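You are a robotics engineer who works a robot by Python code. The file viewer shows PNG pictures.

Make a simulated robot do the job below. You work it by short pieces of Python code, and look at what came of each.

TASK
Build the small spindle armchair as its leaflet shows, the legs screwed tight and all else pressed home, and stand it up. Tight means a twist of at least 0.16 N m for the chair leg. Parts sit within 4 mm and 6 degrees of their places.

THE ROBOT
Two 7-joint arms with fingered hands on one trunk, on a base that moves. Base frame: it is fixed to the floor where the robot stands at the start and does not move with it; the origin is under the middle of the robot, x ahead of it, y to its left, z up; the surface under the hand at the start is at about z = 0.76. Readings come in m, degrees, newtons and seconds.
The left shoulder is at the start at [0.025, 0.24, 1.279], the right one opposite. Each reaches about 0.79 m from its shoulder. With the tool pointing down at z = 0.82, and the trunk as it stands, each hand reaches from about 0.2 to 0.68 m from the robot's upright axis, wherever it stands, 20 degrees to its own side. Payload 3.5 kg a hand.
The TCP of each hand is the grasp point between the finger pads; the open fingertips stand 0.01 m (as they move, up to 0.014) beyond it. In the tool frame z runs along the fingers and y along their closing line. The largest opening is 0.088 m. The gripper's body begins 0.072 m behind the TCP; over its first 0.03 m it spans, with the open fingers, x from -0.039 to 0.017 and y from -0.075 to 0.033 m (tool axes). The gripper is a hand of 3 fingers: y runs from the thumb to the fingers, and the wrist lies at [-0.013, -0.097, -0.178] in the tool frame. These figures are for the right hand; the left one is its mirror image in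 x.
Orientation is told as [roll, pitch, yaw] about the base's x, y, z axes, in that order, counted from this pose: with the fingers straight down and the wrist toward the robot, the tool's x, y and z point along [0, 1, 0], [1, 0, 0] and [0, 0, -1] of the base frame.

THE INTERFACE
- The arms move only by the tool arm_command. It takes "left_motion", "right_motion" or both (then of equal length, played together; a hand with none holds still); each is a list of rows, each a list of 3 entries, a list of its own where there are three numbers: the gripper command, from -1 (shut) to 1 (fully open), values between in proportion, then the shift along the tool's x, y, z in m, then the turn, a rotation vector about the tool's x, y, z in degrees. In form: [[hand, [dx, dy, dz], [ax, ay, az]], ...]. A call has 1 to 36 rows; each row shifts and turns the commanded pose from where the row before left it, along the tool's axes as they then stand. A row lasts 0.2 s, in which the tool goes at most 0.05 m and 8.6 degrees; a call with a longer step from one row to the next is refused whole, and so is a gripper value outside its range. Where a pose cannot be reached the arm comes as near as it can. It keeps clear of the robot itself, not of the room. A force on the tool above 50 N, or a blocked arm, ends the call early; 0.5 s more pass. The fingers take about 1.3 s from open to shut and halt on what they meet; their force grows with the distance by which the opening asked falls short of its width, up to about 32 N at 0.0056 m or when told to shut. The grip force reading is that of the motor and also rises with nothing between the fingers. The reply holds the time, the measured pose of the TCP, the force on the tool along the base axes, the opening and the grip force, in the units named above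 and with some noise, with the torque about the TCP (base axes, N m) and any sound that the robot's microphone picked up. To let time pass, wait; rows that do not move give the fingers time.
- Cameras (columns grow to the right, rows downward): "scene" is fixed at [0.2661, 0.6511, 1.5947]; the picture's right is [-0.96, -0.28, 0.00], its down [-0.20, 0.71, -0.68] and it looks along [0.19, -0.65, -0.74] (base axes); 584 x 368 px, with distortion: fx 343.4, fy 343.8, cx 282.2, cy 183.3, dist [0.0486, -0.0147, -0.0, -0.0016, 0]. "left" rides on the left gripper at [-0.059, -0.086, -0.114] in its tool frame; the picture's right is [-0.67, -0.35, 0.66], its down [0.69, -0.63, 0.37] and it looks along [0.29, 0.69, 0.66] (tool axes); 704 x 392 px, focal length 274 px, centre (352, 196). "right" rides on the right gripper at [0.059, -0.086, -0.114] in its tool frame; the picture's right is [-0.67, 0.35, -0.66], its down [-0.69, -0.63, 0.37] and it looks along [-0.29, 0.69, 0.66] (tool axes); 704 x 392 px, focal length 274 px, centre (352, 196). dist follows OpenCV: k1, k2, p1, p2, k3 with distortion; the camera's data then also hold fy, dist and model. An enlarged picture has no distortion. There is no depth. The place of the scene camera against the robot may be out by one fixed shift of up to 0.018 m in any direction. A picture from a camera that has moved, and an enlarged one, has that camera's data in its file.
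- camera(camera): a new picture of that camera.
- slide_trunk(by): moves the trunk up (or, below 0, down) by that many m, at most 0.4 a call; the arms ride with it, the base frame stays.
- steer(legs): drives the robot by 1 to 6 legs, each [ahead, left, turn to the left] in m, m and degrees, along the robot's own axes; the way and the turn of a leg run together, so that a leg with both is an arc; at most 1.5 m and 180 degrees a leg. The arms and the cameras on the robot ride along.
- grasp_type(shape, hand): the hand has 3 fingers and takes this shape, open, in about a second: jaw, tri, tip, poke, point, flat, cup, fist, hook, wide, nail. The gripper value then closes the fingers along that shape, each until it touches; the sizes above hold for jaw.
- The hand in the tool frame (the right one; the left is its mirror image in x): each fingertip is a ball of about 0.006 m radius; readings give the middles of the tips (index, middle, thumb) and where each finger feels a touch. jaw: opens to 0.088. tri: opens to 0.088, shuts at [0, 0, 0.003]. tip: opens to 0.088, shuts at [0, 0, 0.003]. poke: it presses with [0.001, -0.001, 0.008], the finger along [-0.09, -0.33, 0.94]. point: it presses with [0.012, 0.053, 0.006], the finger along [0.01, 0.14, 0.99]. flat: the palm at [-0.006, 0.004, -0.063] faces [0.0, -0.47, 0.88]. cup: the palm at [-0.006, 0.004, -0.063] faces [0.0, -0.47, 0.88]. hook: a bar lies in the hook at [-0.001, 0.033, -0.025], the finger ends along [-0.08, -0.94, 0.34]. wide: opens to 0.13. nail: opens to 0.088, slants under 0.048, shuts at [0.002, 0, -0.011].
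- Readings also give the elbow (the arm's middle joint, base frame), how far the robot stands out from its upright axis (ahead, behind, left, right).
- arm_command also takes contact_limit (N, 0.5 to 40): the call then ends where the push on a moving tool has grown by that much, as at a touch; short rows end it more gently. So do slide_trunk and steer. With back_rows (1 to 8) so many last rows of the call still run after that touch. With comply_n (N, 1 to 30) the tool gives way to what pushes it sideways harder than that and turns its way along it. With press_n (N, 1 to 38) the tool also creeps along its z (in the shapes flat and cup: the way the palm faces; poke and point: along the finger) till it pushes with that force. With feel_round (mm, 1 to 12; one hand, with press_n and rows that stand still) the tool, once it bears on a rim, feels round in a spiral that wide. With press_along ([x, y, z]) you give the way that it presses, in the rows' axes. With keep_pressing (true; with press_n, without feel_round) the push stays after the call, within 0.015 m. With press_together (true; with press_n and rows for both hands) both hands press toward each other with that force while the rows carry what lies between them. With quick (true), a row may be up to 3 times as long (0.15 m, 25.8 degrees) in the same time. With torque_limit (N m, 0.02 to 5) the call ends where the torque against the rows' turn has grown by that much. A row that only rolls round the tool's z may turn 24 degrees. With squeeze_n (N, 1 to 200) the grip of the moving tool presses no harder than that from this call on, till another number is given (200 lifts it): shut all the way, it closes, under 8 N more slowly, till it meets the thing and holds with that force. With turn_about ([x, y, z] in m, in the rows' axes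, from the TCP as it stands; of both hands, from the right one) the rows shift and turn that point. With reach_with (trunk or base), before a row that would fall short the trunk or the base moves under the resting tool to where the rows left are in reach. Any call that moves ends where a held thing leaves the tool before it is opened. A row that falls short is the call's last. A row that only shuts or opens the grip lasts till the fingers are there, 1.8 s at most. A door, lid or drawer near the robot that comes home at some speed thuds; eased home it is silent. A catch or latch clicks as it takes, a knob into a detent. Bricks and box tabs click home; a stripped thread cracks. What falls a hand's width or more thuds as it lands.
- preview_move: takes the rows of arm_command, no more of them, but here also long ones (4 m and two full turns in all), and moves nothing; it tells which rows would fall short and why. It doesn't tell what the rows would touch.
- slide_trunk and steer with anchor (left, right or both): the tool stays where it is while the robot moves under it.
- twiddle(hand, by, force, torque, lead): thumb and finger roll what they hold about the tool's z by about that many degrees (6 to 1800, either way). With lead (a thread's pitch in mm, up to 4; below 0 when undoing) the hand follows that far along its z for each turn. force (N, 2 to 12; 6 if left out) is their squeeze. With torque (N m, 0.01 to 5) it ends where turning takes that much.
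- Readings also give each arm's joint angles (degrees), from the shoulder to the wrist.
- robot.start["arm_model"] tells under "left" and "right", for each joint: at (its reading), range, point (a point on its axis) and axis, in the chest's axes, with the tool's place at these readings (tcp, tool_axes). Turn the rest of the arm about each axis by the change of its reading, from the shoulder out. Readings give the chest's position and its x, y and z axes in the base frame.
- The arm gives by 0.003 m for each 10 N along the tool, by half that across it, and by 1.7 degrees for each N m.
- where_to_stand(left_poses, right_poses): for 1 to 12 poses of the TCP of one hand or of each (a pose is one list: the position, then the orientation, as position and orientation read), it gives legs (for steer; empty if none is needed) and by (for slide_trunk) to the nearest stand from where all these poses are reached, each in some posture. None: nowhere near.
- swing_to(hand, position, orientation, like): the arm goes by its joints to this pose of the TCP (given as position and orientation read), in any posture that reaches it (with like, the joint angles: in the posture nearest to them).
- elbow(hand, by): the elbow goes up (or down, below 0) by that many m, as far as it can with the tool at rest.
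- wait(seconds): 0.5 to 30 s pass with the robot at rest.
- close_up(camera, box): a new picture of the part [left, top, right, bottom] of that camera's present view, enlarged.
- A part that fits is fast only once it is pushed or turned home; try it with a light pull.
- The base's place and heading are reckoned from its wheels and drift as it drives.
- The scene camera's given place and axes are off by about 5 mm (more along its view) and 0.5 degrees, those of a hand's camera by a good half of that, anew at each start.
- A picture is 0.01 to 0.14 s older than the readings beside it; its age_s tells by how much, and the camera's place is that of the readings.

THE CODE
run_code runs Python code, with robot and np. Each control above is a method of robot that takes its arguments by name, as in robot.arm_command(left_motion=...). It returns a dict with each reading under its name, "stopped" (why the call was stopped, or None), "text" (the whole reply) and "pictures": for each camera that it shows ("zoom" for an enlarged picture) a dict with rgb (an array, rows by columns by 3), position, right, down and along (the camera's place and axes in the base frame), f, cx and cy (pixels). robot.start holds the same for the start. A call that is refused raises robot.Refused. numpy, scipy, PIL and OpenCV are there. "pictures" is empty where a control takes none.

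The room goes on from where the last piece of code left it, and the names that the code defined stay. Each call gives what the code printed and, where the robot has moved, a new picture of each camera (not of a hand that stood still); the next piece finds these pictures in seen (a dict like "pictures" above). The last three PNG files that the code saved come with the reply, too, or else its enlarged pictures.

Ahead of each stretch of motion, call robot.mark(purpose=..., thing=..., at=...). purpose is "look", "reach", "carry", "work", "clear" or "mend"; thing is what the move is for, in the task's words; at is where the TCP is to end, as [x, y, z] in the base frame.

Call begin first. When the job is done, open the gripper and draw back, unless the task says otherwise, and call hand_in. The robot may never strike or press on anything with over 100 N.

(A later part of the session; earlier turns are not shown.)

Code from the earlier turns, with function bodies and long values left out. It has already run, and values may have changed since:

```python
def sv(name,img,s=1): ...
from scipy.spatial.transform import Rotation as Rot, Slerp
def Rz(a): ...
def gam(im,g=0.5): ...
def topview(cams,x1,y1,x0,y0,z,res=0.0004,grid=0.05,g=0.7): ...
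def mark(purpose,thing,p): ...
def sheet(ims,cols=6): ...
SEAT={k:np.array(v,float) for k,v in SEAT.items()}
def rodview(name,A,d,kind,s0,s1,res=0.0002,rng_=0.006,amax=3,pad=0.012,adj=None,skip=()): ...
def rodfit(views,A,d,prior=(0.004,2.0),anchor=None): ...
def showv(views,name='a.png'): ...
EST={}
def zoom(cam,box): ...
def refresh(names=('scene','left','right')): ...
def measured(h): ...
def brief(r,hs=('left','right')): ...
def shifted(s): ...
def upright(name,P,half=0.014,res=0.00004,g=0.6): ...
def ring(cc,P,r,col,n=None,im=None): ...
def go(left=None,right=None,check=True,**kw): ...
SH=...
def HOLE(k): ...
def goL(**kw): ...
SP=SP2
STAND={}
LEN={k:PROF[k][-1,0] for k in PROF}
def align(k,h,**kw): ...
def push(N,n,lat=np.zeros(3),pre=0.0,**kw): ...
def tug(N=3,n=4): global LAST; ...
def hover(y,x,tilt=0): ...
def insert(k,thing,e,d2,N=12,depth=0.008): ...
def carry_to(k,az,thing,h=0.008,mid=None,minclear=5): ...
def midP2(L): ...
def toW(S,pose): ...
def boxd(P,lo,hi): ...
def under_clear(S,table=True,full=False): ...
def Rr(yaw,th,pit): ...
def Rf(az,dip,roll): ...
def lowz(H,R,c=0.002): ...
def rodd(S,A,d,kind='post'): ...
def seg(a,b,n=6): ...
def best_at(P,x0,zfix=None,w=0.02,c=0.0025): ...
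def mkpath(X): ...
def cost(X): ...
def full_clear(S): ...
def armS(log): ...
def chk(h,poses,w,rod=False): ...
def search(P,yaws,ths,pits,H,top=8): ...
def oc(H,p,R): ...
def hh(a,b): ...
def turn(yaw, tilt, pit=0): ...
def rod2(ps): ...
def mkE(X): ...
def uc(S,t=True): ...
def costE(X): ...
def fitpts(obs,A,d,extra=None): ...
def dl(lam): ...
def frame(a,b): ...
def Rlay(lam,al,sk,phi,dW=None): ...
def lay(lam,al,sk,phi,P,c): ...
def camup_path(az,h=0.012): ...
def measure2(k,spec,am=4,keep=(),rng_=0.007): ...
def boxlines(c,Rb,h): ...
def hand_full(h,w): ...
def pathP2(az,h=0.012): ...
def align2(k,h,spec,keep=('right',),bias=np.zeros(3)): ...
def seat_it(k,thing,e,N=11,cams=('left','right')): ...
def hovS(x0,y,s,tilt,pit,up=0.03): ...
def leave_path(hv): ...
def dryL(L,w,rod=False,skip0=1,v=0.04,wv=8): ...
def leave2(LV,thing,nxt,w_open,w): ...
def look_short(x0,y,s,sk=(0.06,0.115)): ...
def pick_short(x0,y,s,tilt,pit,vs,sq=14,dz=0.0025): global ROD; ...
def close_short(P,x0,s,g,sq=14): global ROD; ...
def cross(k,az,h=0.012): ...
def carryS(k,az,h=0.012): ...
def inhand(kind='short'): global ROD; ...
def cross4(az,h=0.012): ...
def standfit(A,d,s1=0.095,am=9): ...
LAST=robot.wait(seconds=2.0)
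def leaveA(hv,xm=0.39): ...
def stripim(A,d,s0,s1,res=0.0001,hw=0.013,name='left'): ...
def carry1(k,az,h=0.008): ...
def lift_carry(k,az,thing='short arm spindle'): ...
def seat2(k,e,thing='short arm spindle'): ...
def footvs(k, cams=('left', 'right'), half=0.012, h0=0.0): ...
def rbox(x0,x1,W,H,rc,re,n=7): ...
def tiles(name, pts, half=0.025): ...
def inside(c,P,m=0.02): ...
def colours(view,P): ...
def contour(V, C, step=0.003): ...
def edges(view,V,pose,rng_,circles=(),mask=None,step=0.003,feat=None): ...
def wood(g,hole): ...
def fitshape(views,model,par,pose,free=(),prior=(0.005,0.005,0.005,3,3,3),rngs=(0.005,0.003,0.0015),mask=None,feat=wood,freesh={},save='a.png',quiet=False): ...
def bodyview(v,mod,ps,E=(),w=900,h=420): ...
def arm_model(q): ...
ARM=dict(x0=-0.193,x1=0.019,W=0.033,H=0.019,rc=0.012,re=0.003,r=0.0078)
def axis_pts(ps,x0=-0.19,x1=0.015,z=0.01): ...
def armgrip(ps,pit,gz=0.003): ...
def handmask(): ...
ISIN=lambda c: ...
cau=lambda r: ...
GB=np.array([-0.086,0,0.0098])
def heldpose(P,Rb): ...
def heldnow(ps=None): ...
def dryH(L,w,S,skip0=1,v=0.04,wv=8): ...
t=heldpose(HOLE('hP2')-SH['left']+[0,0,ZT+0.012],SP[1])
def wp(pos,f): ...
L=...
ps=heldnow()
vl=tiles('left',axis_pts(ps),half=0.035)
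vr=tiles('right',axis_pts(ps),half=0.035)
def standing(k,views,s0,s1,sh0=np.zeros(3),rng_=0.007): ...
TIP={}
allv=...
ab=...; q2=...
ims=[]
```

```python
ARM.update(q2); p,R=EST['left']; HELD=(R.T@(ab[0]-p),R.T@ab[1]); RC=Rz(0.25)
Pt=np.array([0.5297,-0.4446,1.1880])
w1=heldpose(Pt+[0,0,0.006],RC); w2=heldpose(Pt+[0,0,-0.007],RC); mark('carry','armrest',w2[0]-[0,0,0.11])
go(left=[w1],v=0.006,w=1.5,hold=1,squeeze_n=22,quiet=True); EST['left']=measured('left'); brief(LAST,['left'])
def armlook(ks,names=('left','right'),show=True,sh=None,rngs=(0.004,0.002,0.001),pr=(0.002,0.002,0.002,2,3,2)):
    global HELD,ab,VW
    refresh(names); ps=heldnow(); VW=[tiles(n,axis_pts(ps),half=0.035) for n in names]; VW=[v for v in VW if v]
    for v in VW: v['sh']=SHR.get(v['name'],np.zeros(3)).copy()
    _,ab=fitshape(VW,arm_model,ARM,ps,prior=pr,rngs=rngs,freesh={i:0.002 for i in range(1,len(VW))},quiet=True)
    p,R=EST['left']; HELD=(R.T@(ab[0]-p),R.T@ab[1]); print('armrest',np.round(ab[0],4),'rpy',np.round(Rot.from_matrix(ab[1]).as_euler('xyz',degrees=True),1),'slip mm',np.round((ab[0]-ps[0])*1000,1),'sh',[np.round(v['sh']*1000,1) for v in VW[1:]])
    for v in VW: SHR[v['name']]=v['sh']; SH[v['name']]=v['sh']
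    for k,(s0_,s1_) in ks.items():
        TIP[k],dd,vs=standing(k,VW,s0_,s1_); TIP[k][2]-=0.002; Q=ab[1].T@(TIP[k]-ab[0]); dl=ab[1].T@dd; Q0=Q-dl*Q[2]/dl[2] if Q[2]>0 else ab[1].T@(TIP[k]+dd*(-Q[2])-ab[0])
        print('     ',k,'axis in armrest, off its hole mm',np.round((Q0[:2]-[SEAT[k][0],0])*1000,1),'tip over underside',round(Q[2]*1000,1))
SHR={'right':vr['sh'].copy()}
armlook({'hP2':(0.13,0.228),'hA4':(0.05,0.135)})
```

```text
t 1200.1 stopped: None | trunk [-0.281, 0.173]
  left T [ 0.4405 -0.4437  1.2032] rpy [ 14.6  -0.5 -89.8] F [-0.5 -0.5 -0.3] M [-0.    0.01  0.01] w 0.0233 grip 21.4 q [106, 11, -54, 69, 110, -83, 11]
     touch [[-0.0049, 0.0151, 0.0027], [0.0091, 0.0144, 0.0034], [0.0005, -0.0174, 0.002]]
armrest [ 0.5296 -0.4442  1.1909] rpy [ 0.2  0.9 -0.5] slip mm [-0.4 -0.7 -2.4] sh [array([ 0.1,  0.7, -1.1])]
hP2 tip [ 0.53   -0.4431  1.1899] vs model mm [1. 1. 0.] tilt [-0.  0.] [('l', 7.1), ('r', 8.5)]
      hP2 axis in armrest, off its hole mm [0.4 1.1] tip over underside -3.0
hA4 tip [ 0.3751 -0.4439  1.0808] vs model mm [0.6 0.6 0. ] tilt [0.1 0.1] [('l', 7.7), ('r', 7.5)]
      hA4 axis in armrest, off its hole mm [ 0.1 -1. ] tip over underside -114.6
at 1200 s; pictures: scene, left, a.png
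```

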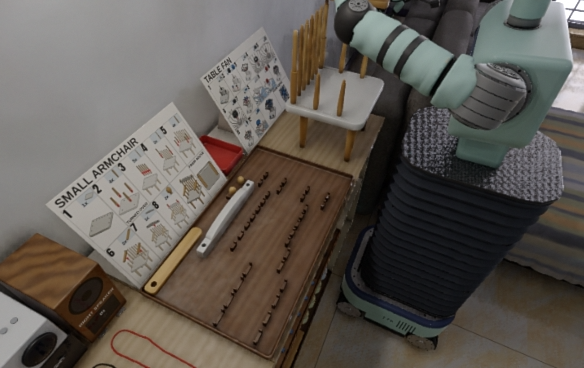

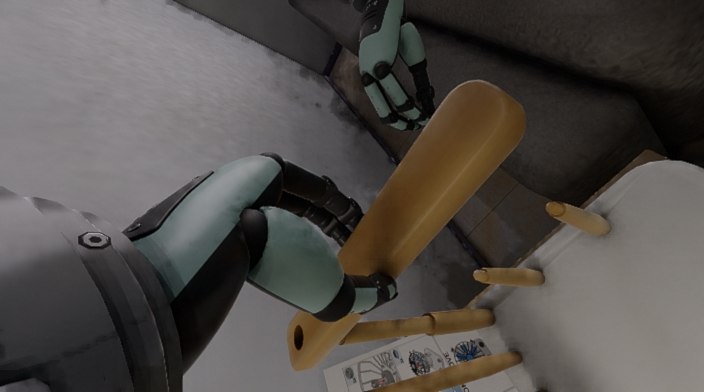

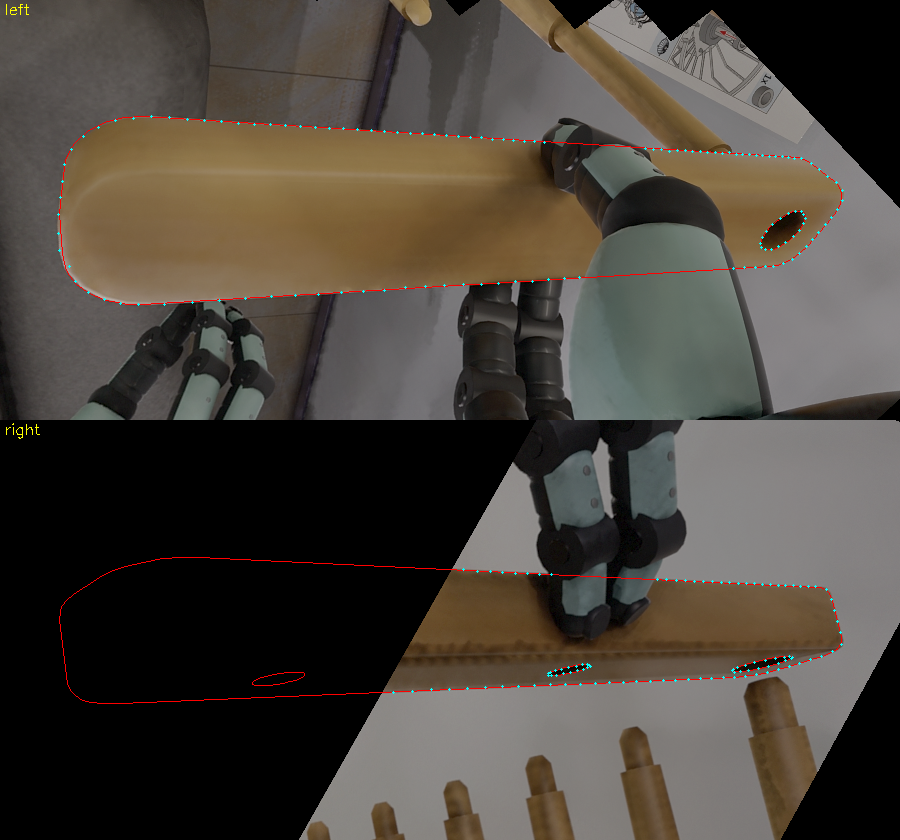

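```python
def armto(kp,kf,depth,v=0.004,**kw):
    # armrest level, hole on the post's axis, its underside that far below the post's tip
    yaw=np.degrees(np.arctan2(*(TIP[kp]-TIP[kf])[[1,0]])); t=heldpose(TIP[kp]-[0,0,depth],Rz(yaw)); p,R=EST['left']
    m=(np.r_[t[0][:2],p[2]+np.clip(t[0][2]-p[2],-0.002,0.002)],t[1])
    go(left=[m,t],v=v,w=1.5,quiet=True,**kw); EST['left']=measured('left'); brief(LAST,['left'])
armto('hP2','hA4',0.009,hold=1,contact_limit=2.5)
armlook({'hP2':(0.13,0.22),'hA4':(0.05,0.135)})
```

```text
t 1201.6 stopped: None | trunk [-0.281, 0.173]
  left T [ 0.4396 -0.4433  1.191 ] rpy [ 15.2  -0.6 -89. ] F [-0.1  0.8  0.8] M [-0.01 -0.    0.  ] w 0.0229 grip 22.1 q [105, 12, -56, 72, 107, -81, 13]
     touch [[-0.0053, 0.0154, 0.0029], [0.0092, 0.0143, 0.0027], [0.0, -0.0179, 0.0019]]
armrest [ 0.5277 -0.4411  1.1792] rpy [-0.2  0.2  1.6] slip mm [-0.4  1.7  0. ] sh [array([-0.3,  0.9, -0.6])]
hP2 tip [ 0.5285 -0.4434  1.1899] vs model mm [-0.5  0.7 -0. ] tilt [-0. -0.] [('l', 6.9), ('r', 8.4)]
      hP2 axis in armrest, off its hole mm [ 0.7 -2.4] tip over underside 8.7
hA4 tip [ 0.3738 -0.4449  1.0808] vs model mm [-0.7 -0.4 -0. ] tilt [0. 0.] [('l', 7.9), ('r', 7.5)]
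      hA4 axis in armrest, off its hole mm [0.6 0.5] tip over underside -101.0
at 1202 s; pictures: scene, left, a.png
```

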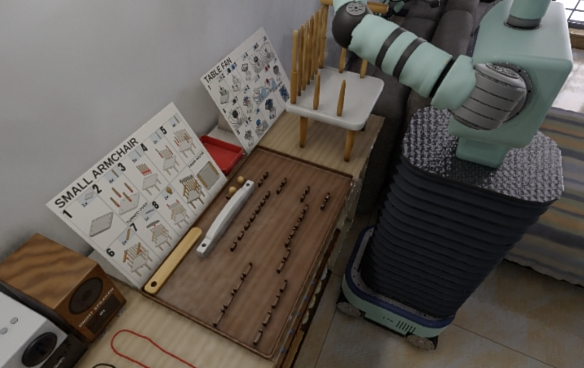

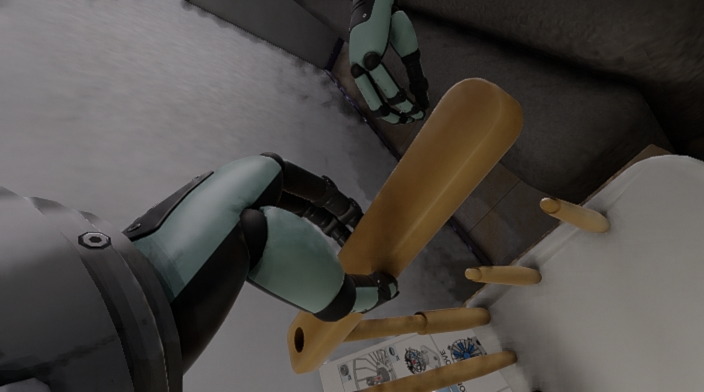

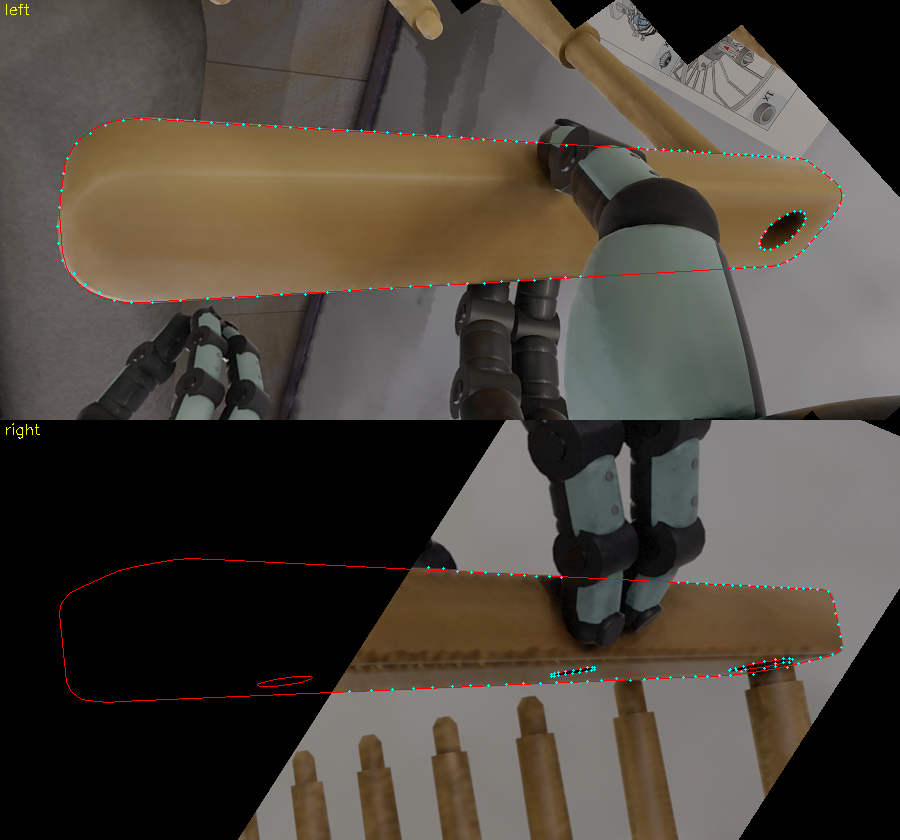

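```python
armto('hP2','hA4',0.011,v=0.002,hold=2,contact_limit=2.5)
armlook({'hP2':(0.13,0.218),'hA4':(0.05,0.135)})
ims=[]
for v in VW:
    cc=upright(v['name'],ab[0]+[0,0,0.004],half=0.022,res=0.00007); ring(cc,ab[0],ARM['r'],(255,0,0)); ring(cc,ab[0]+ab[1][:,2]*ARM['H'],ARM['r'],(255,0,0)); ring(cc,TIP['hP2']-[0,0,0.014],0.0075,(0,255,0)); ims.append(cc['rgb'])
sv('b.png',np.hstack(ims))
```

```text
t 1202.7 stopped: None | trunk [-0.281, 0.173]
  left T [ 0.4419 -0.4464  1.188 ] rpy [ 15.5  -0.6 -89.6] F [-0.2 -0.3 -1. ] mean [ 0.18  0.33 -0.91] M [-0.01  0.03  0.04] w 0.0229 grip 22.0 q [104, 12, -56, 72, 106, -81, 12]
     touch [[-0.0049, 0.0148, 0.0031], [0.0097, 0.016, 0.0029], [-0.0008, -0.0176, 0.0034]]
armrest [ 0.53   -0.4443  1.1769] rpy [-0.2 -0.   0.9] slip mm [-0.1  0.   0. ] sh [array([ 0.5,  0. , -0.7])]
hP2 tip [ 0.5298 -0.4441  1.1899] vs model mm [ 0.9 -0.1  0. ] tilt [-0. -0.] [('l', 7.0), ('r', 8.7)]
      hP2 axis in armrest, off its hole mm [-0.2  0.1] tip over underside 11.0
hA4 tip [ 0.3751 -0.4452  1.0808] vs model mm [ 0.6 -0.7  0. ] tilt [0.  0.1] [('l', 8.0), ('r', 7.5)]
      hA4 axis in armrest, off its hole mm [-0.4  1.5] tip over underside -98.0
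at 1203 s; pictures: scene, a.png, b.png
```

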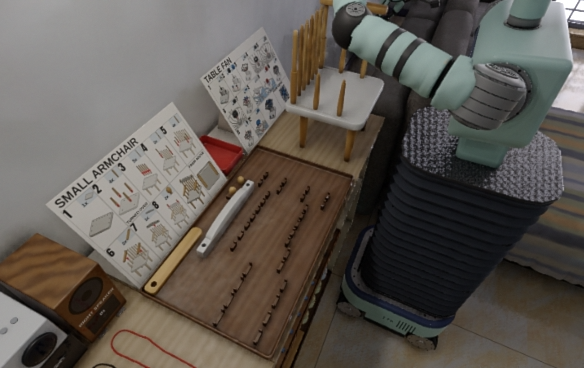

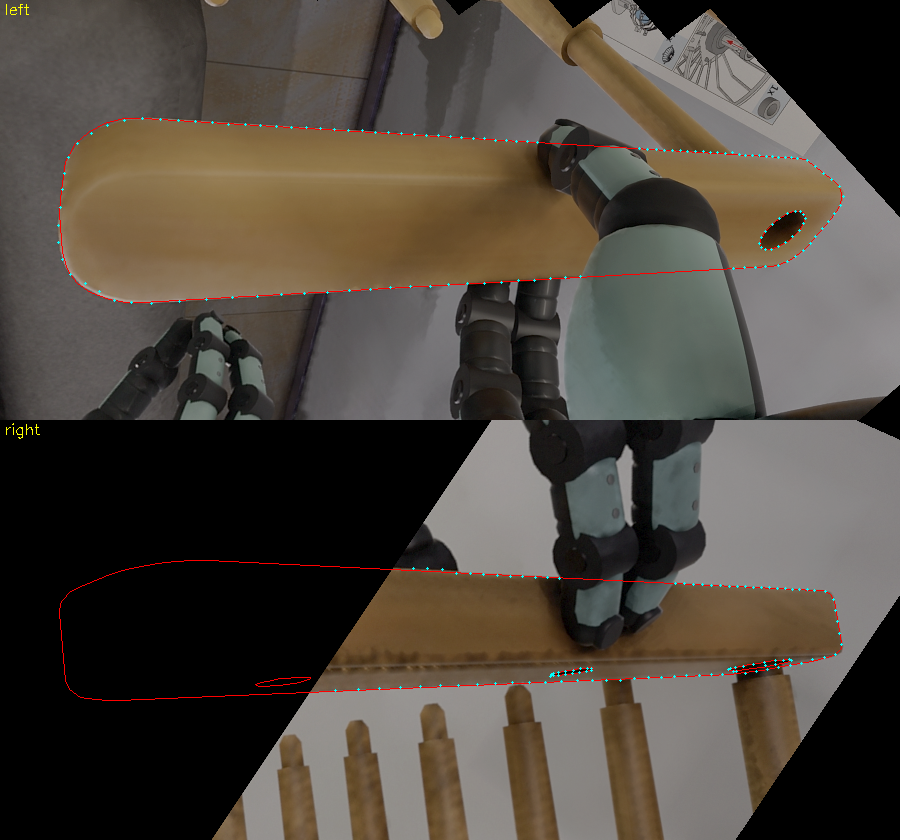

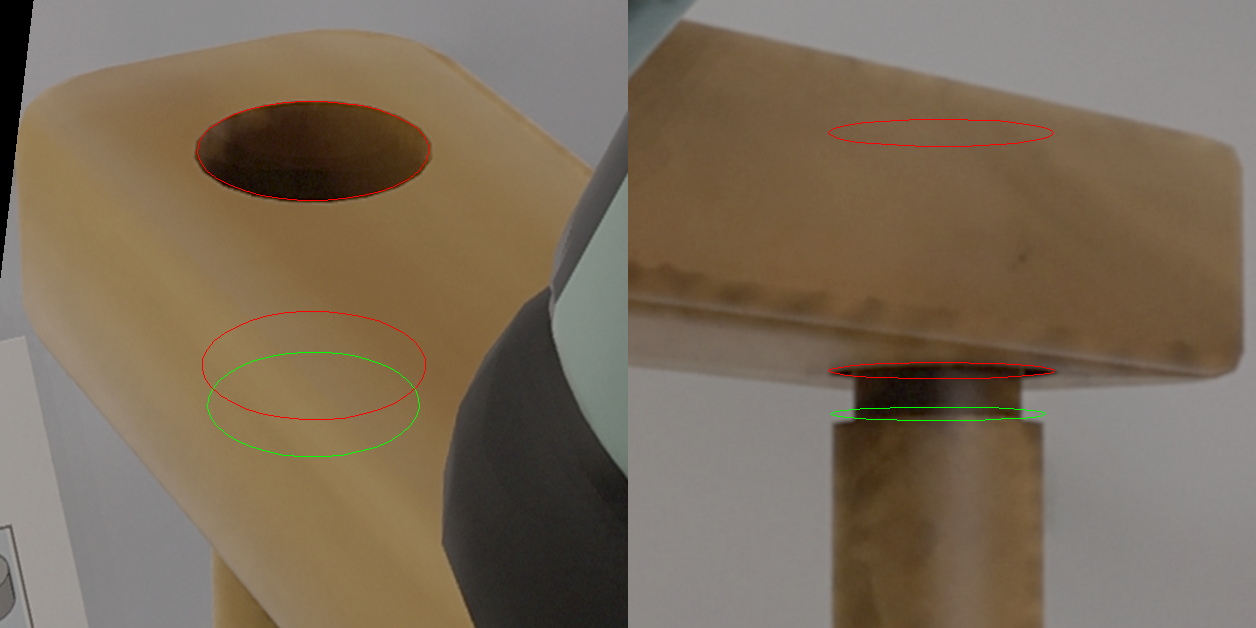

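```python
p,R=EST['left']; go(left=[(p-[0,0,0.012],R)],v=0.0025,contact_limit=2,quiet=True); EST['left']=measured('left'); brief(LAST,['left'])
armlook({'hP2':(0.13,0.205),'hA4':(0.05,0.135)},pr=(0.002,0.002,0.004,2,5,2),rngs=(0.006,0.003,0.002,0.001))
```

```text
t 1204.2 stopped: None | trunk [-0.281, 0.173]
  left T [ 0.441  -0.4451  1.1759] rpy [ 15.5  -0.6 -89.6] F [ 0.3 -0.   0. ] M [-0.03  0.04 -0.05] w 0.0229 grip 22.2 q [103, 11, -56, 73, 105, -80, 12]
     touch [[-0.0047, 0.015, 0.0027], [0.0088, 0.0149, 0.0028], [-0.0005, -0.0178, 0.0021]]
armrest [ 0.5301 -0.4436  1.165 ] rpy [-0.3 -0.1  0.9] slip mm [ 0.1  0.1 -0. ] sh [array([ 0.6,  0.7, -0.5])]
hP2 tip [ 0.5297 -0.4432  1.1899] vs model mm [0.8 0.8 0. ] tilt [0. 0.] [('l', 6.8), ('r', 8.6)]
      hP2 axis in armrest, off its hole mm [-0.3  0.3] tip over underside 22.9
hA4 tip [ 0.3751 -0.4444  1.0808] vs model mm [0.6 0.1 0. ] tilt [0.1 0.1] [('l', 8.2), ('r', 7.5)]
      hA4 axis in armrest, off its hole mm [-0.4  1.8] tip over underside -86.0
at 1204 s; pictures: scene, left, a.png
```

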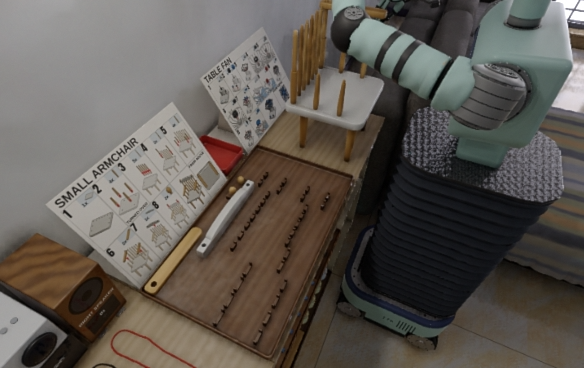

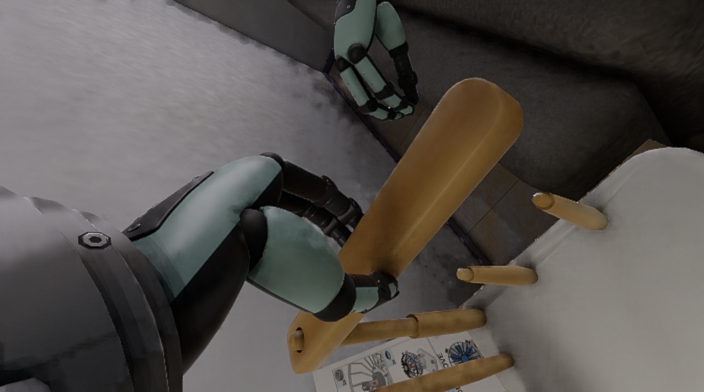

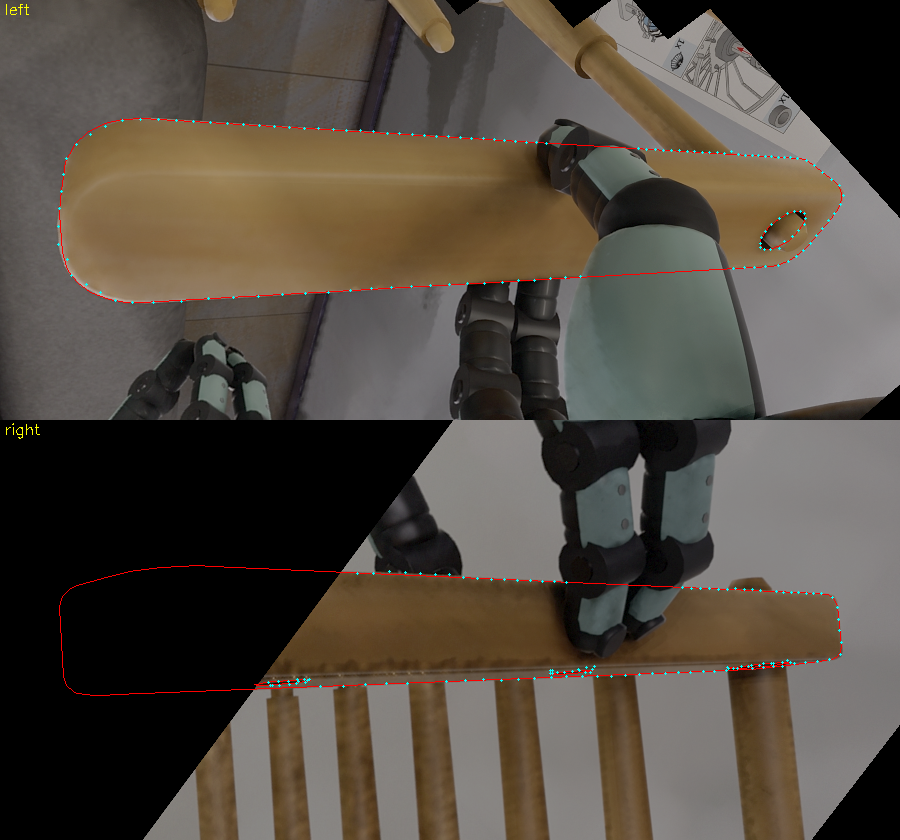

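```python
p,R=EST['left']; t=turn=(ab[0]+Rz(-0.55)@(p-ab[0])-[0,0,0.04],Rz(-0.55)@R)
go(left=[t],v=0.005,contact_limit=2.2,quiet=True); EST['left']=measured('left'); brief(LAST,['left'])
armlook({'hP2':(0.13,0.17),'hA4':(0.05,0.135)},pr=(0.002,0.002,0.004,2,5,2),rngs=(0.006,0.003,0.002,0.001))
pitch=Rot.from_matrix(ab[1]).as_euler('xyz',degrees=True)[1]
if not LAST['stopped'] and abs(pitch)<1.2:
    p,R=EST['left']; go(left=[(p-[0,0,ab[0][2]-TIP['hA4'][2]-0.004],R)],v=0.005,contact_limit=2.2,hold=1,quiet=True); EST['left']=measured('left'); brief(LAST,['left'])
    armlook({'hP2':(0.17,0.23),'hA4':(0.03,0.11),'hA3':(0.03,0.11)},pr=(0.002,0.002,0.004,2,5,2),rngs=(0.006,0.003,0.002,0.001))
```

```text
t 1206.6 stopped: None | trunk [-0.281, 0.173]
  left T [ 0.441  -0.4455  1.1342] rpy [ 15.4  -0.6 -90.2] F [ 0.2  0.1 -1.4] M [ 0.   -0.01  0.03] w 0.0229 grip 22.4 q [99, 11, -58, 75, 100, -76, 11]
     touch [[-0.0055, 0.0159, 0.0027], [0.0088, 0.0154, 0.0036], [-0.0017, -0.0176, 0.0027]]
armrest [ 0.5299 -0.444   1.1231] rpy [-0.7  0.1  0.6] slip mm [ 0.4  0.  -0.3] sh [array([-0.5,  0.1, -1.9])]
hP2 tip [ 0.5299 -0.4432  1.1899] vs model mm [ 1.   0.9 -0. ] tilt [0.3 0.3] [('l', 4.9), ('r', 8.5)]
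      hP2 axis in armrest, off its hole mm [-0.3  0.5] tip over underside 64.8
hA4 tip [ 0.3742 -0.4448  1.0808] vs model mm [-0.3 -0.3 -0. ] tilt [0.1 0.1] [('l', 8.3), ('r', 7.4)]
      hA4 axis in armrest, off its hole mm [-1.2  0.8] tip over underside -44.5
t 1209.0 stopped: None | trunk [-0.281, 0.173]
  left T [ 0.4416 -0.4469  1.0952] rpy [ 15.4  -0.7 -90.2] F [-0.7 -0.5 -1.2] M [0.03 0.01 0.03] w 0.0229 grip 21.9 q [94, 10, -61, 77, 95, -73, 11]
     touch [[-0.0047, 0.0152, 0.0033], [0.0091, 0.0143, 0.0031], [-0.001, -0.0182, 0.0014]]
armrest [ 0.5298 -0.4445  1.084 ] rpy [-0.  -0.   0.8] slip mm [-0.5  0.6  0.3] sh [array([-1. , -0.7, -1.2])]
hP2 tip [ 0.53   -0.4436  1.1899] vs model mm [1.  0.4 0. ] tilt [0.2 0.1] [('l', 7.1), ('r', 7.6)]
      hP2 axis in armrest, off its hole mm [-0.1  0.7] tip over underside 103.9
hA4 tip [ 0.3749 -0.444   1.0808] vs model mm [ 0.4  0.5 -0. ] tilt [0.1 0.3] [('l', 7.8), ('r', 7.6)]
      hA4 axis in armrest, off its hole mm [-0.4  2.6] tip over underside -5.1
hA3 tip [ 0.455  -0.4458  1.0808] vs model mm [ 2.5 -1.5 -0. ] tilt [ 1.4 -0.9] [('l', 8.4), ('r', 3.8)]
      hA3 axis in armrest, off its hole mm [ 1.8 -0.3] tip over underside -5.1
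at 1209 s; pictures: scene, left, a.png
```

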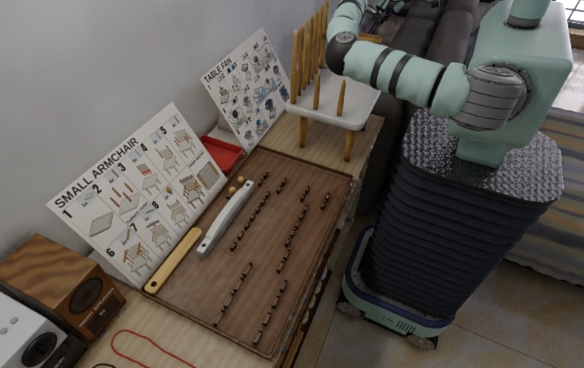

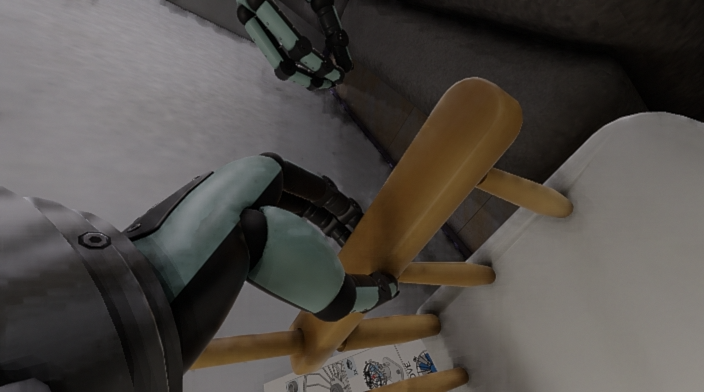

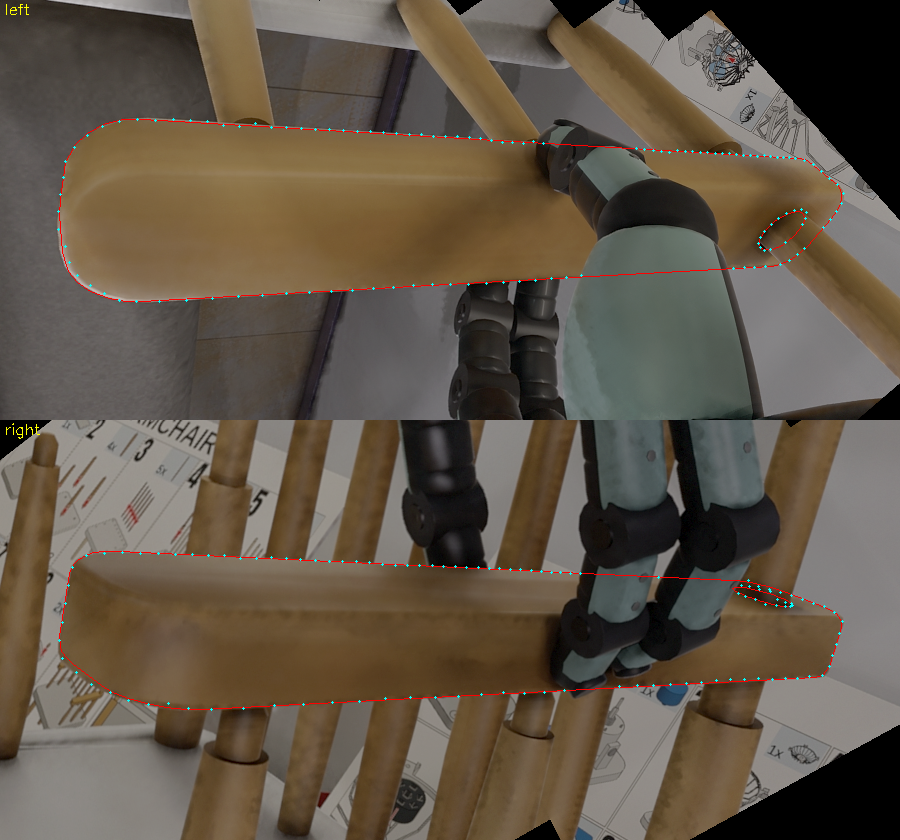

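```python
p,R=EST['left']; t=(ab[0]+Rz(-0.7)@(p-ab[0])+[0,0.0003,-0.0015],Rz(-0.7)@R)
go(left=[t],v=0.002,hold=2,contact_limit=2.2,quiet=True); EST['left']=measured('left'); brief(LAST,['left'])
armlook({'hP2':(0.17,0.23),'hA4':(0.03,0.11)})
```

```text
t 1210.2 stopped: None | trunk [-0.281, 0.173]
  left T [ 0.4406 -0.4443  1.0942] rpy [ 15.3  -0.6 -90.8] F [-0.4 -0.3 -1.6] mean [ 0.34  0.23 -0.72] M [-0.02 -0.   -0.01] w 0.0229 grip 22.1 q [94, 10, -61, 77, 96, -73, 10]
     touch [[-0.0041, 0.0148, 0.0028], [0.0096, 0.0153, 0.0028], [-0.0011, -0.0179, 0.0021]]
armrest [ 0.5296 -0.4434  1.0827] rpy [0.1 0.  0.3] slip mm [-0. -0. -0.] sh [array([-1.4, -0.5, -1.4])]
hP2 tip [ 0.5295 -0.4434  1.1899] vs model mm [0.6 0.7 0. ] tilt [-0. -0.] [('l', 6.7), ('r', 7.5)]
      hP2 axis in armrest, off its hole mm [0.  0.1] tip over underside 105.2
hA4 tip [ 0.3746 -0.4436  1.0808] vs model mm [ 0.1  0.9 -0. ] tilt [0.2 0.3] [('l', 7.9), ('r', 7.6)]
      hA4 axis in armrest, off its hole mm [-0.5  0.7] tip over underside -4.0
at 1210 s; pictures: scene, a.png
```

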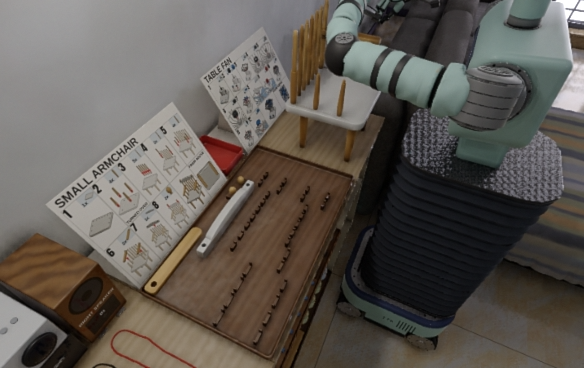

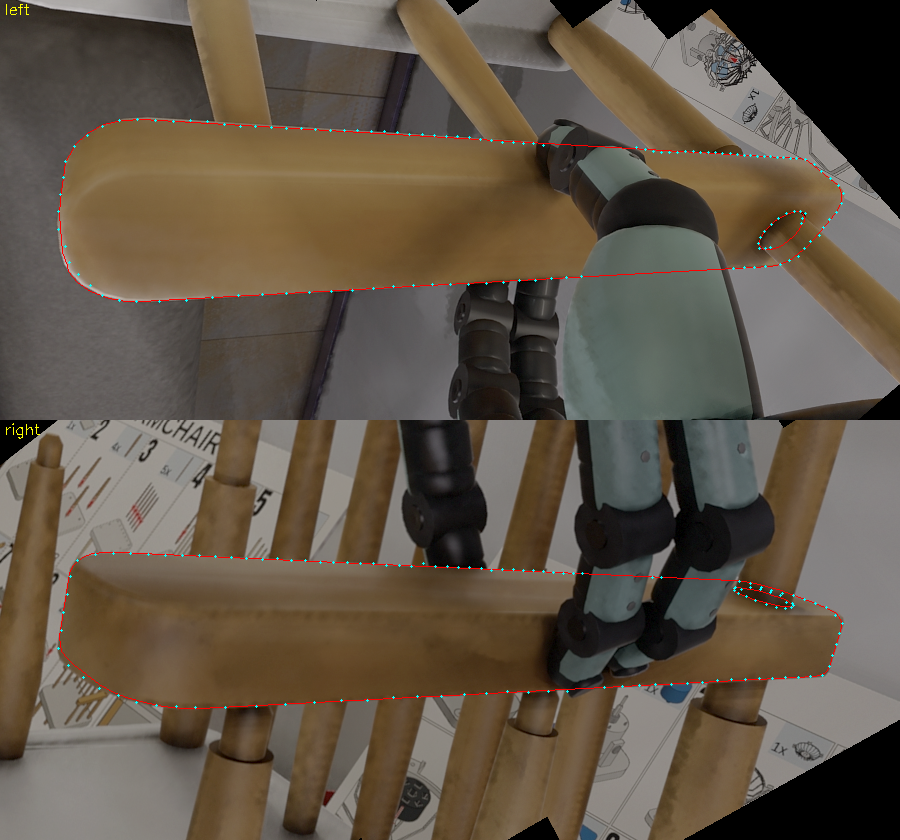

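```python
p,R=EST['left']; mark('work','armrest',p-[0,0,0.015])
go(left=[(p+[0,0.0002,-0.011],R)],v=0.002,contact_limit=3,quiet=True); EST['left']=measured('left'); brief(LAST,['left'])
armlook({'hA4':(0.03,0.10)},pr=(0.002,0.002,0.004,2,5,2),rngs=(0.005,0.002,0.001))
```

```text
t 1212.2 stopped: None | trunk [-0.281, 0.173]
  left T [ 0.4413 -0.4434  1.0824] rpy [ 15.4  -0.8 -90.9] F [-0.5  0.1 -0.7] M [0.01 0.01 0.  ] w 0.0234 grip 21.4 q [93, 10, -61, 78, 94, -72, 9]
     touch [[-0.0043, 0.0154, 0.0028], [0.0085, 0.015, 0.0036], [-0.0017, -0.0181, 0.0018]]
armrest [ 0.5293 -0.443   1.072 ] rpy [-0.7 -0.3  0.2] slip mm [-0.3  0.   0.3] sh [array([-1.4,  0.9, -1.3])]
hA4 tip [ 0.3742 -0.443   1.0808] vs model mm [-0.3  1.5 -0. ] tilt [0.2 0.4] [('l', 7.5), ('r', 7.6)]
      hA4 axis in armrest, off its hole mm [-0.6  0.4] tip over underside 7.6
at 1212 s; pictures: scene, left, a.png
```

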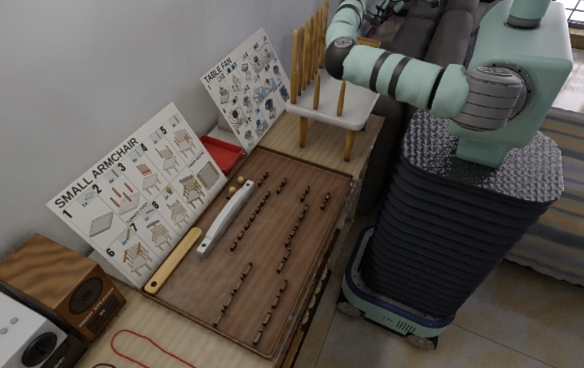

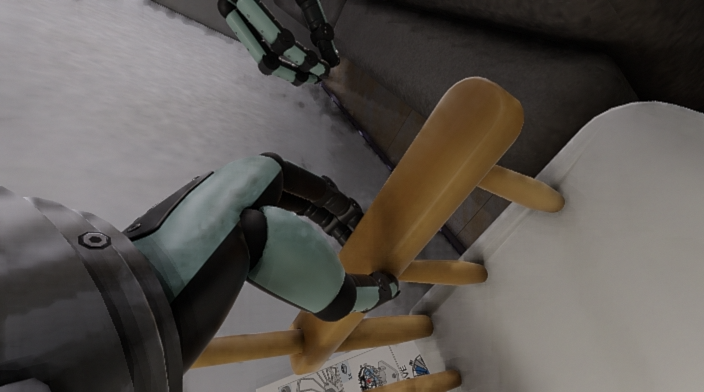

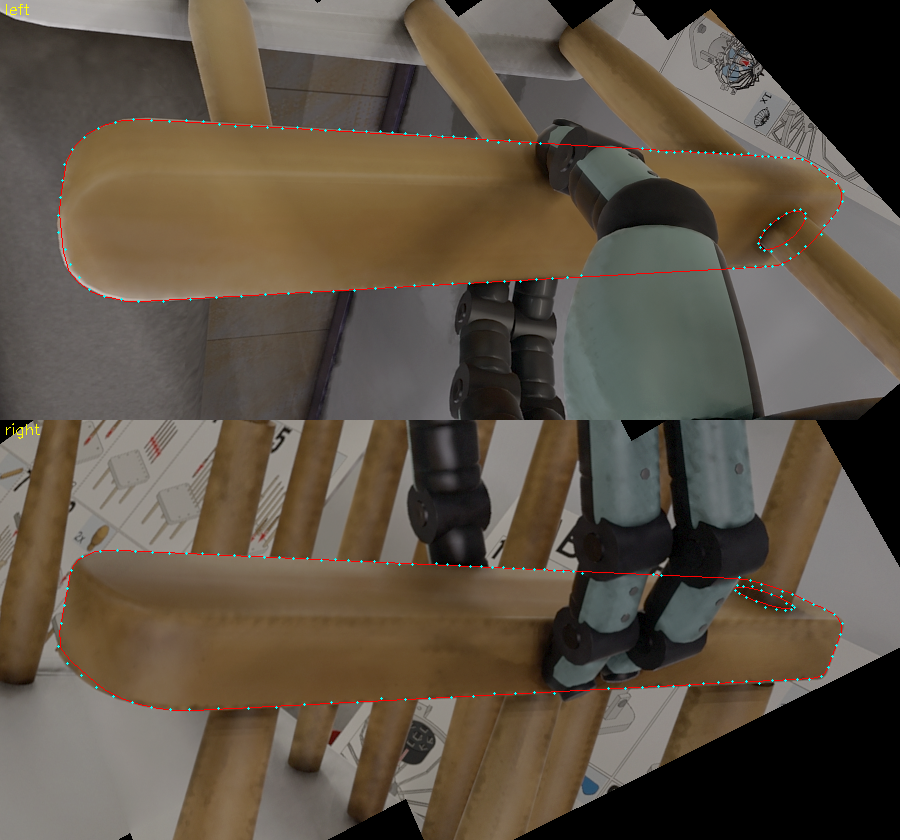

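```python
push(14,7); print(LAST['text'].split('\n')[-3:])
armlook({'hA4':(0.03,0.10)},pr=(0.002,0.002,0.004,2,5,2),rngs=(0.005,0.002,0.001))
```

```text
t 1214.0 stopped: None | trunk [-0.281, 0.173]
  left T [ 0.4411 -0.4444  1.078 ] rpy [ 15.5  -0.8 -90.9] F [ 1.9 -0.4 13.1] mean [ 1.04 -0.83 10.33] M [-0.01 -0.02  0.07] w 0.0237 grip 21.9 q [92, 10, -61, 78, 93, -72, 9]
     touch [[-0.0046, 0.0148, 0.0027], [0.0091, 0.0142, 0.0033], [0.0008, -0.0177, 0.0015]]
  + heard snap
     went mm [-0.5 -1.  -5.5] tips [[-0.005, 0.0184, 0.003], [0.0091, 0.0192, 0.0033], [0.0008, -0.0213, 0.0025]] ['heard: snap']
['chest axes: [[0.9821, -0.1705, -0.0804], [0.1712, 0.9852, 0.0017], [0.079, -0.0155, 0.9968]]', 'heard: snap', 'stops so far: 1']
armrest [ 0.5292 -0.4438  1.0673] rpy [0.  0.1 0.3] slip mm [0.4 0.1 0.8] sh [array([-1.7, -0.1, -1.9])]
hA4 tip [ 0.3745 -0.4438  1.0808] vs model mm [ 0.   0.8 -0. ] tilt [0.2 0.3] [('l', 7.5), ('r', 7.6)]
      hA4 axis in armrest, off its hole mm [-0.2  0.7] tip over underside 11.3
at 1214 s; pictures: scene, left, a.png
```

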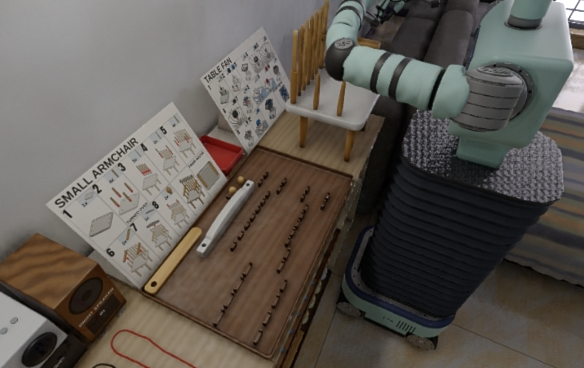

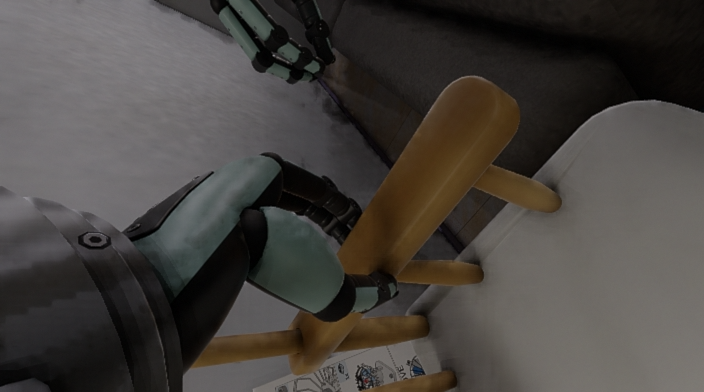

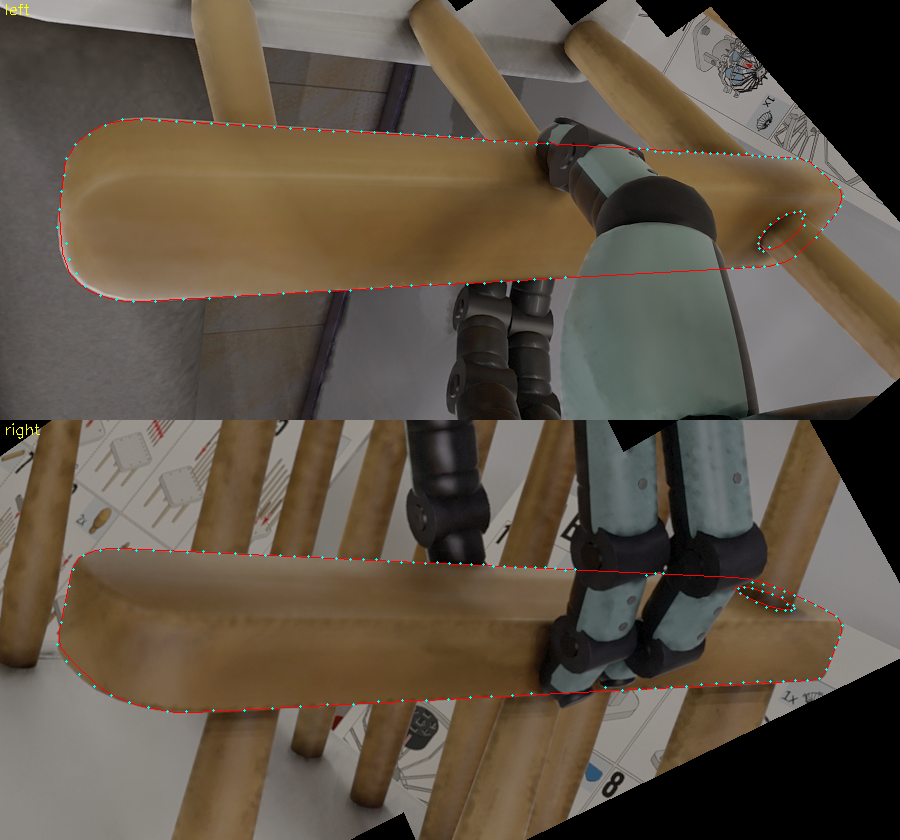

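```python
p,R=EST['left']; go(left=[(p+[0,0,0.002],R)],v=0.003,hold=4,press_n=3,press_along=[float(x) for x in R.T@np.array([0,0,1.])],quiet=True); EST['left']=measured('left'); brief(LAST,['left'])
refresh(); a2=(np.array([0.6204,0.4383,0.7665]),Rz(90)); v3=tiles('scene',axis_pts(a2),half=0.045)
_,a2=fitshape([v3],arm_model,ARM,a2,prior=(0.005,0.005,0.0003,0.05,0.05,3),rngs=(0.006,0.003,0.002)); print(a2[0],Rot.from_matrix(a2[1]).as_euler('xyz',degrees=True),a2[0]+a2[1]@GB)
sv('b.png',topview(v3['tiles'],0.70,0.48,0.54,0.22,0.775,res=0.0002,grid=0.02))
```

```text
t 1215.3 stopped: None | trunk [-0.281, 0.173]
  left T [ 0.4424 -0.4452  1.08  ] rpy [ 15.4  -0.7 -91.1] F [ 0.8 -0.1 -6.9] mean [-0.03  0.17 -8.29] M [0.08 0.03 0.  ] w 0.0228 grip 21.9 q [92, 10, -61, 78, 94, -72, 9]
     touch [[-0.0061, 0.0148, 0.0032], [0.0084, 0.0148, 0.0034], [-0.0024, -0.0178, 0.0021]]
   scene n 170 med mm 0.26 sh [0. 0. 0.]
[0.6217 0.4378 0.7666] [-0.0015  0.0088 89.6592] [0.6212 0.3518 0.7764]
at 1215 s; pictures: scene, a.png, b.png
```

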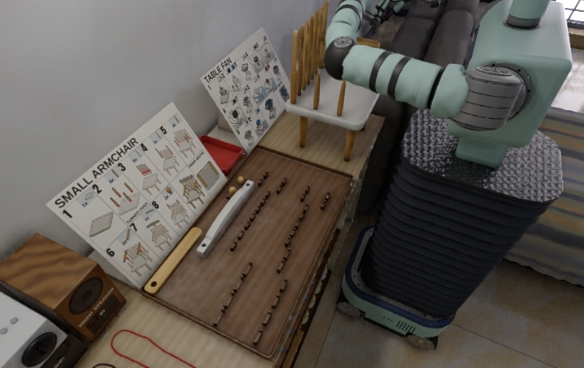

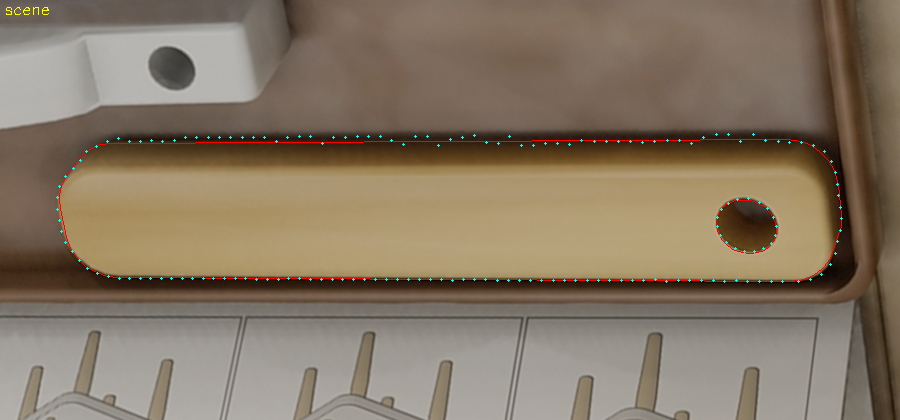

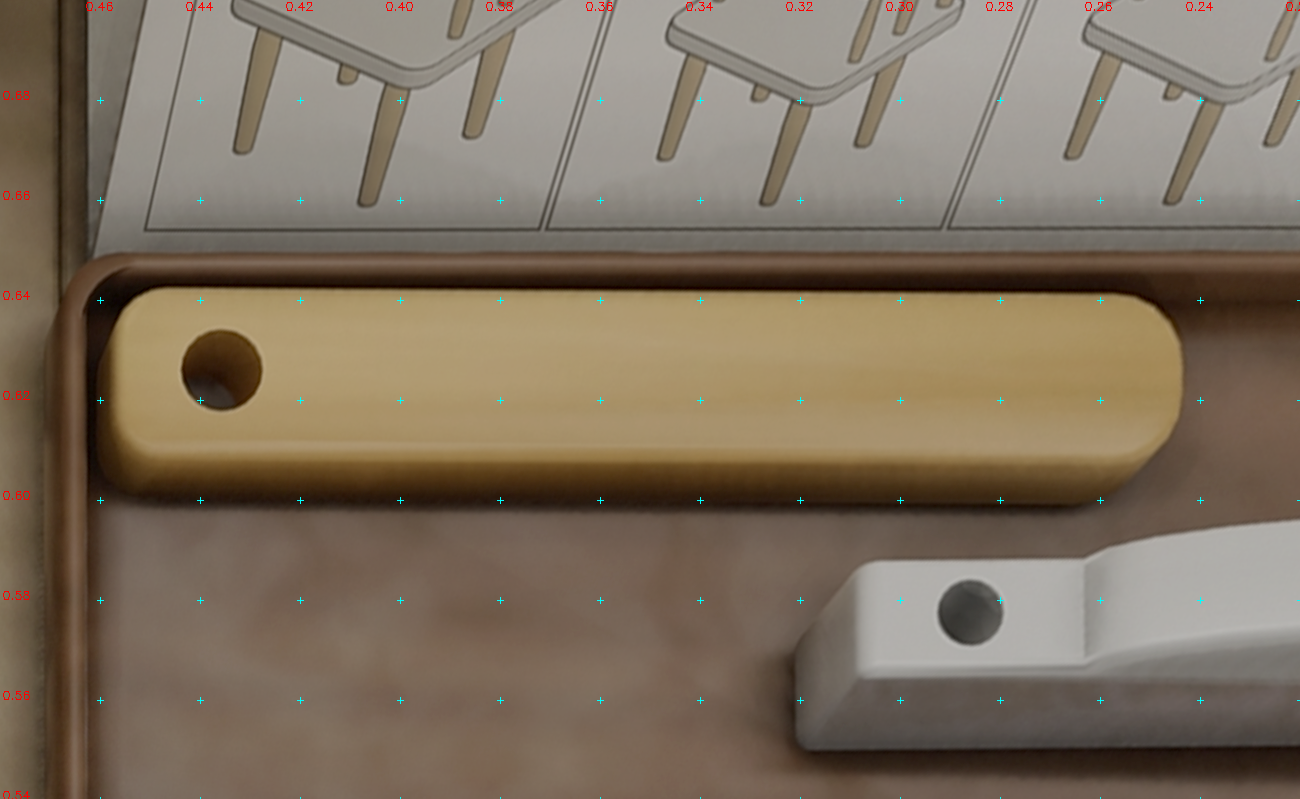

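```python
zA=zoom('scene',[35,185,105,229]); zB=zoom('scene',[115,265,185,309]); zC=zoom('scene',[140,85,210,129]); zD=zoom('scene',[195,155,265,199])
sv('a.png',sheet([gam(z['rgb'],0.7) for z in (zA,zB,zC,zD)],2),1.5)
```

```text
at 1215 s; pictures: a.png
```

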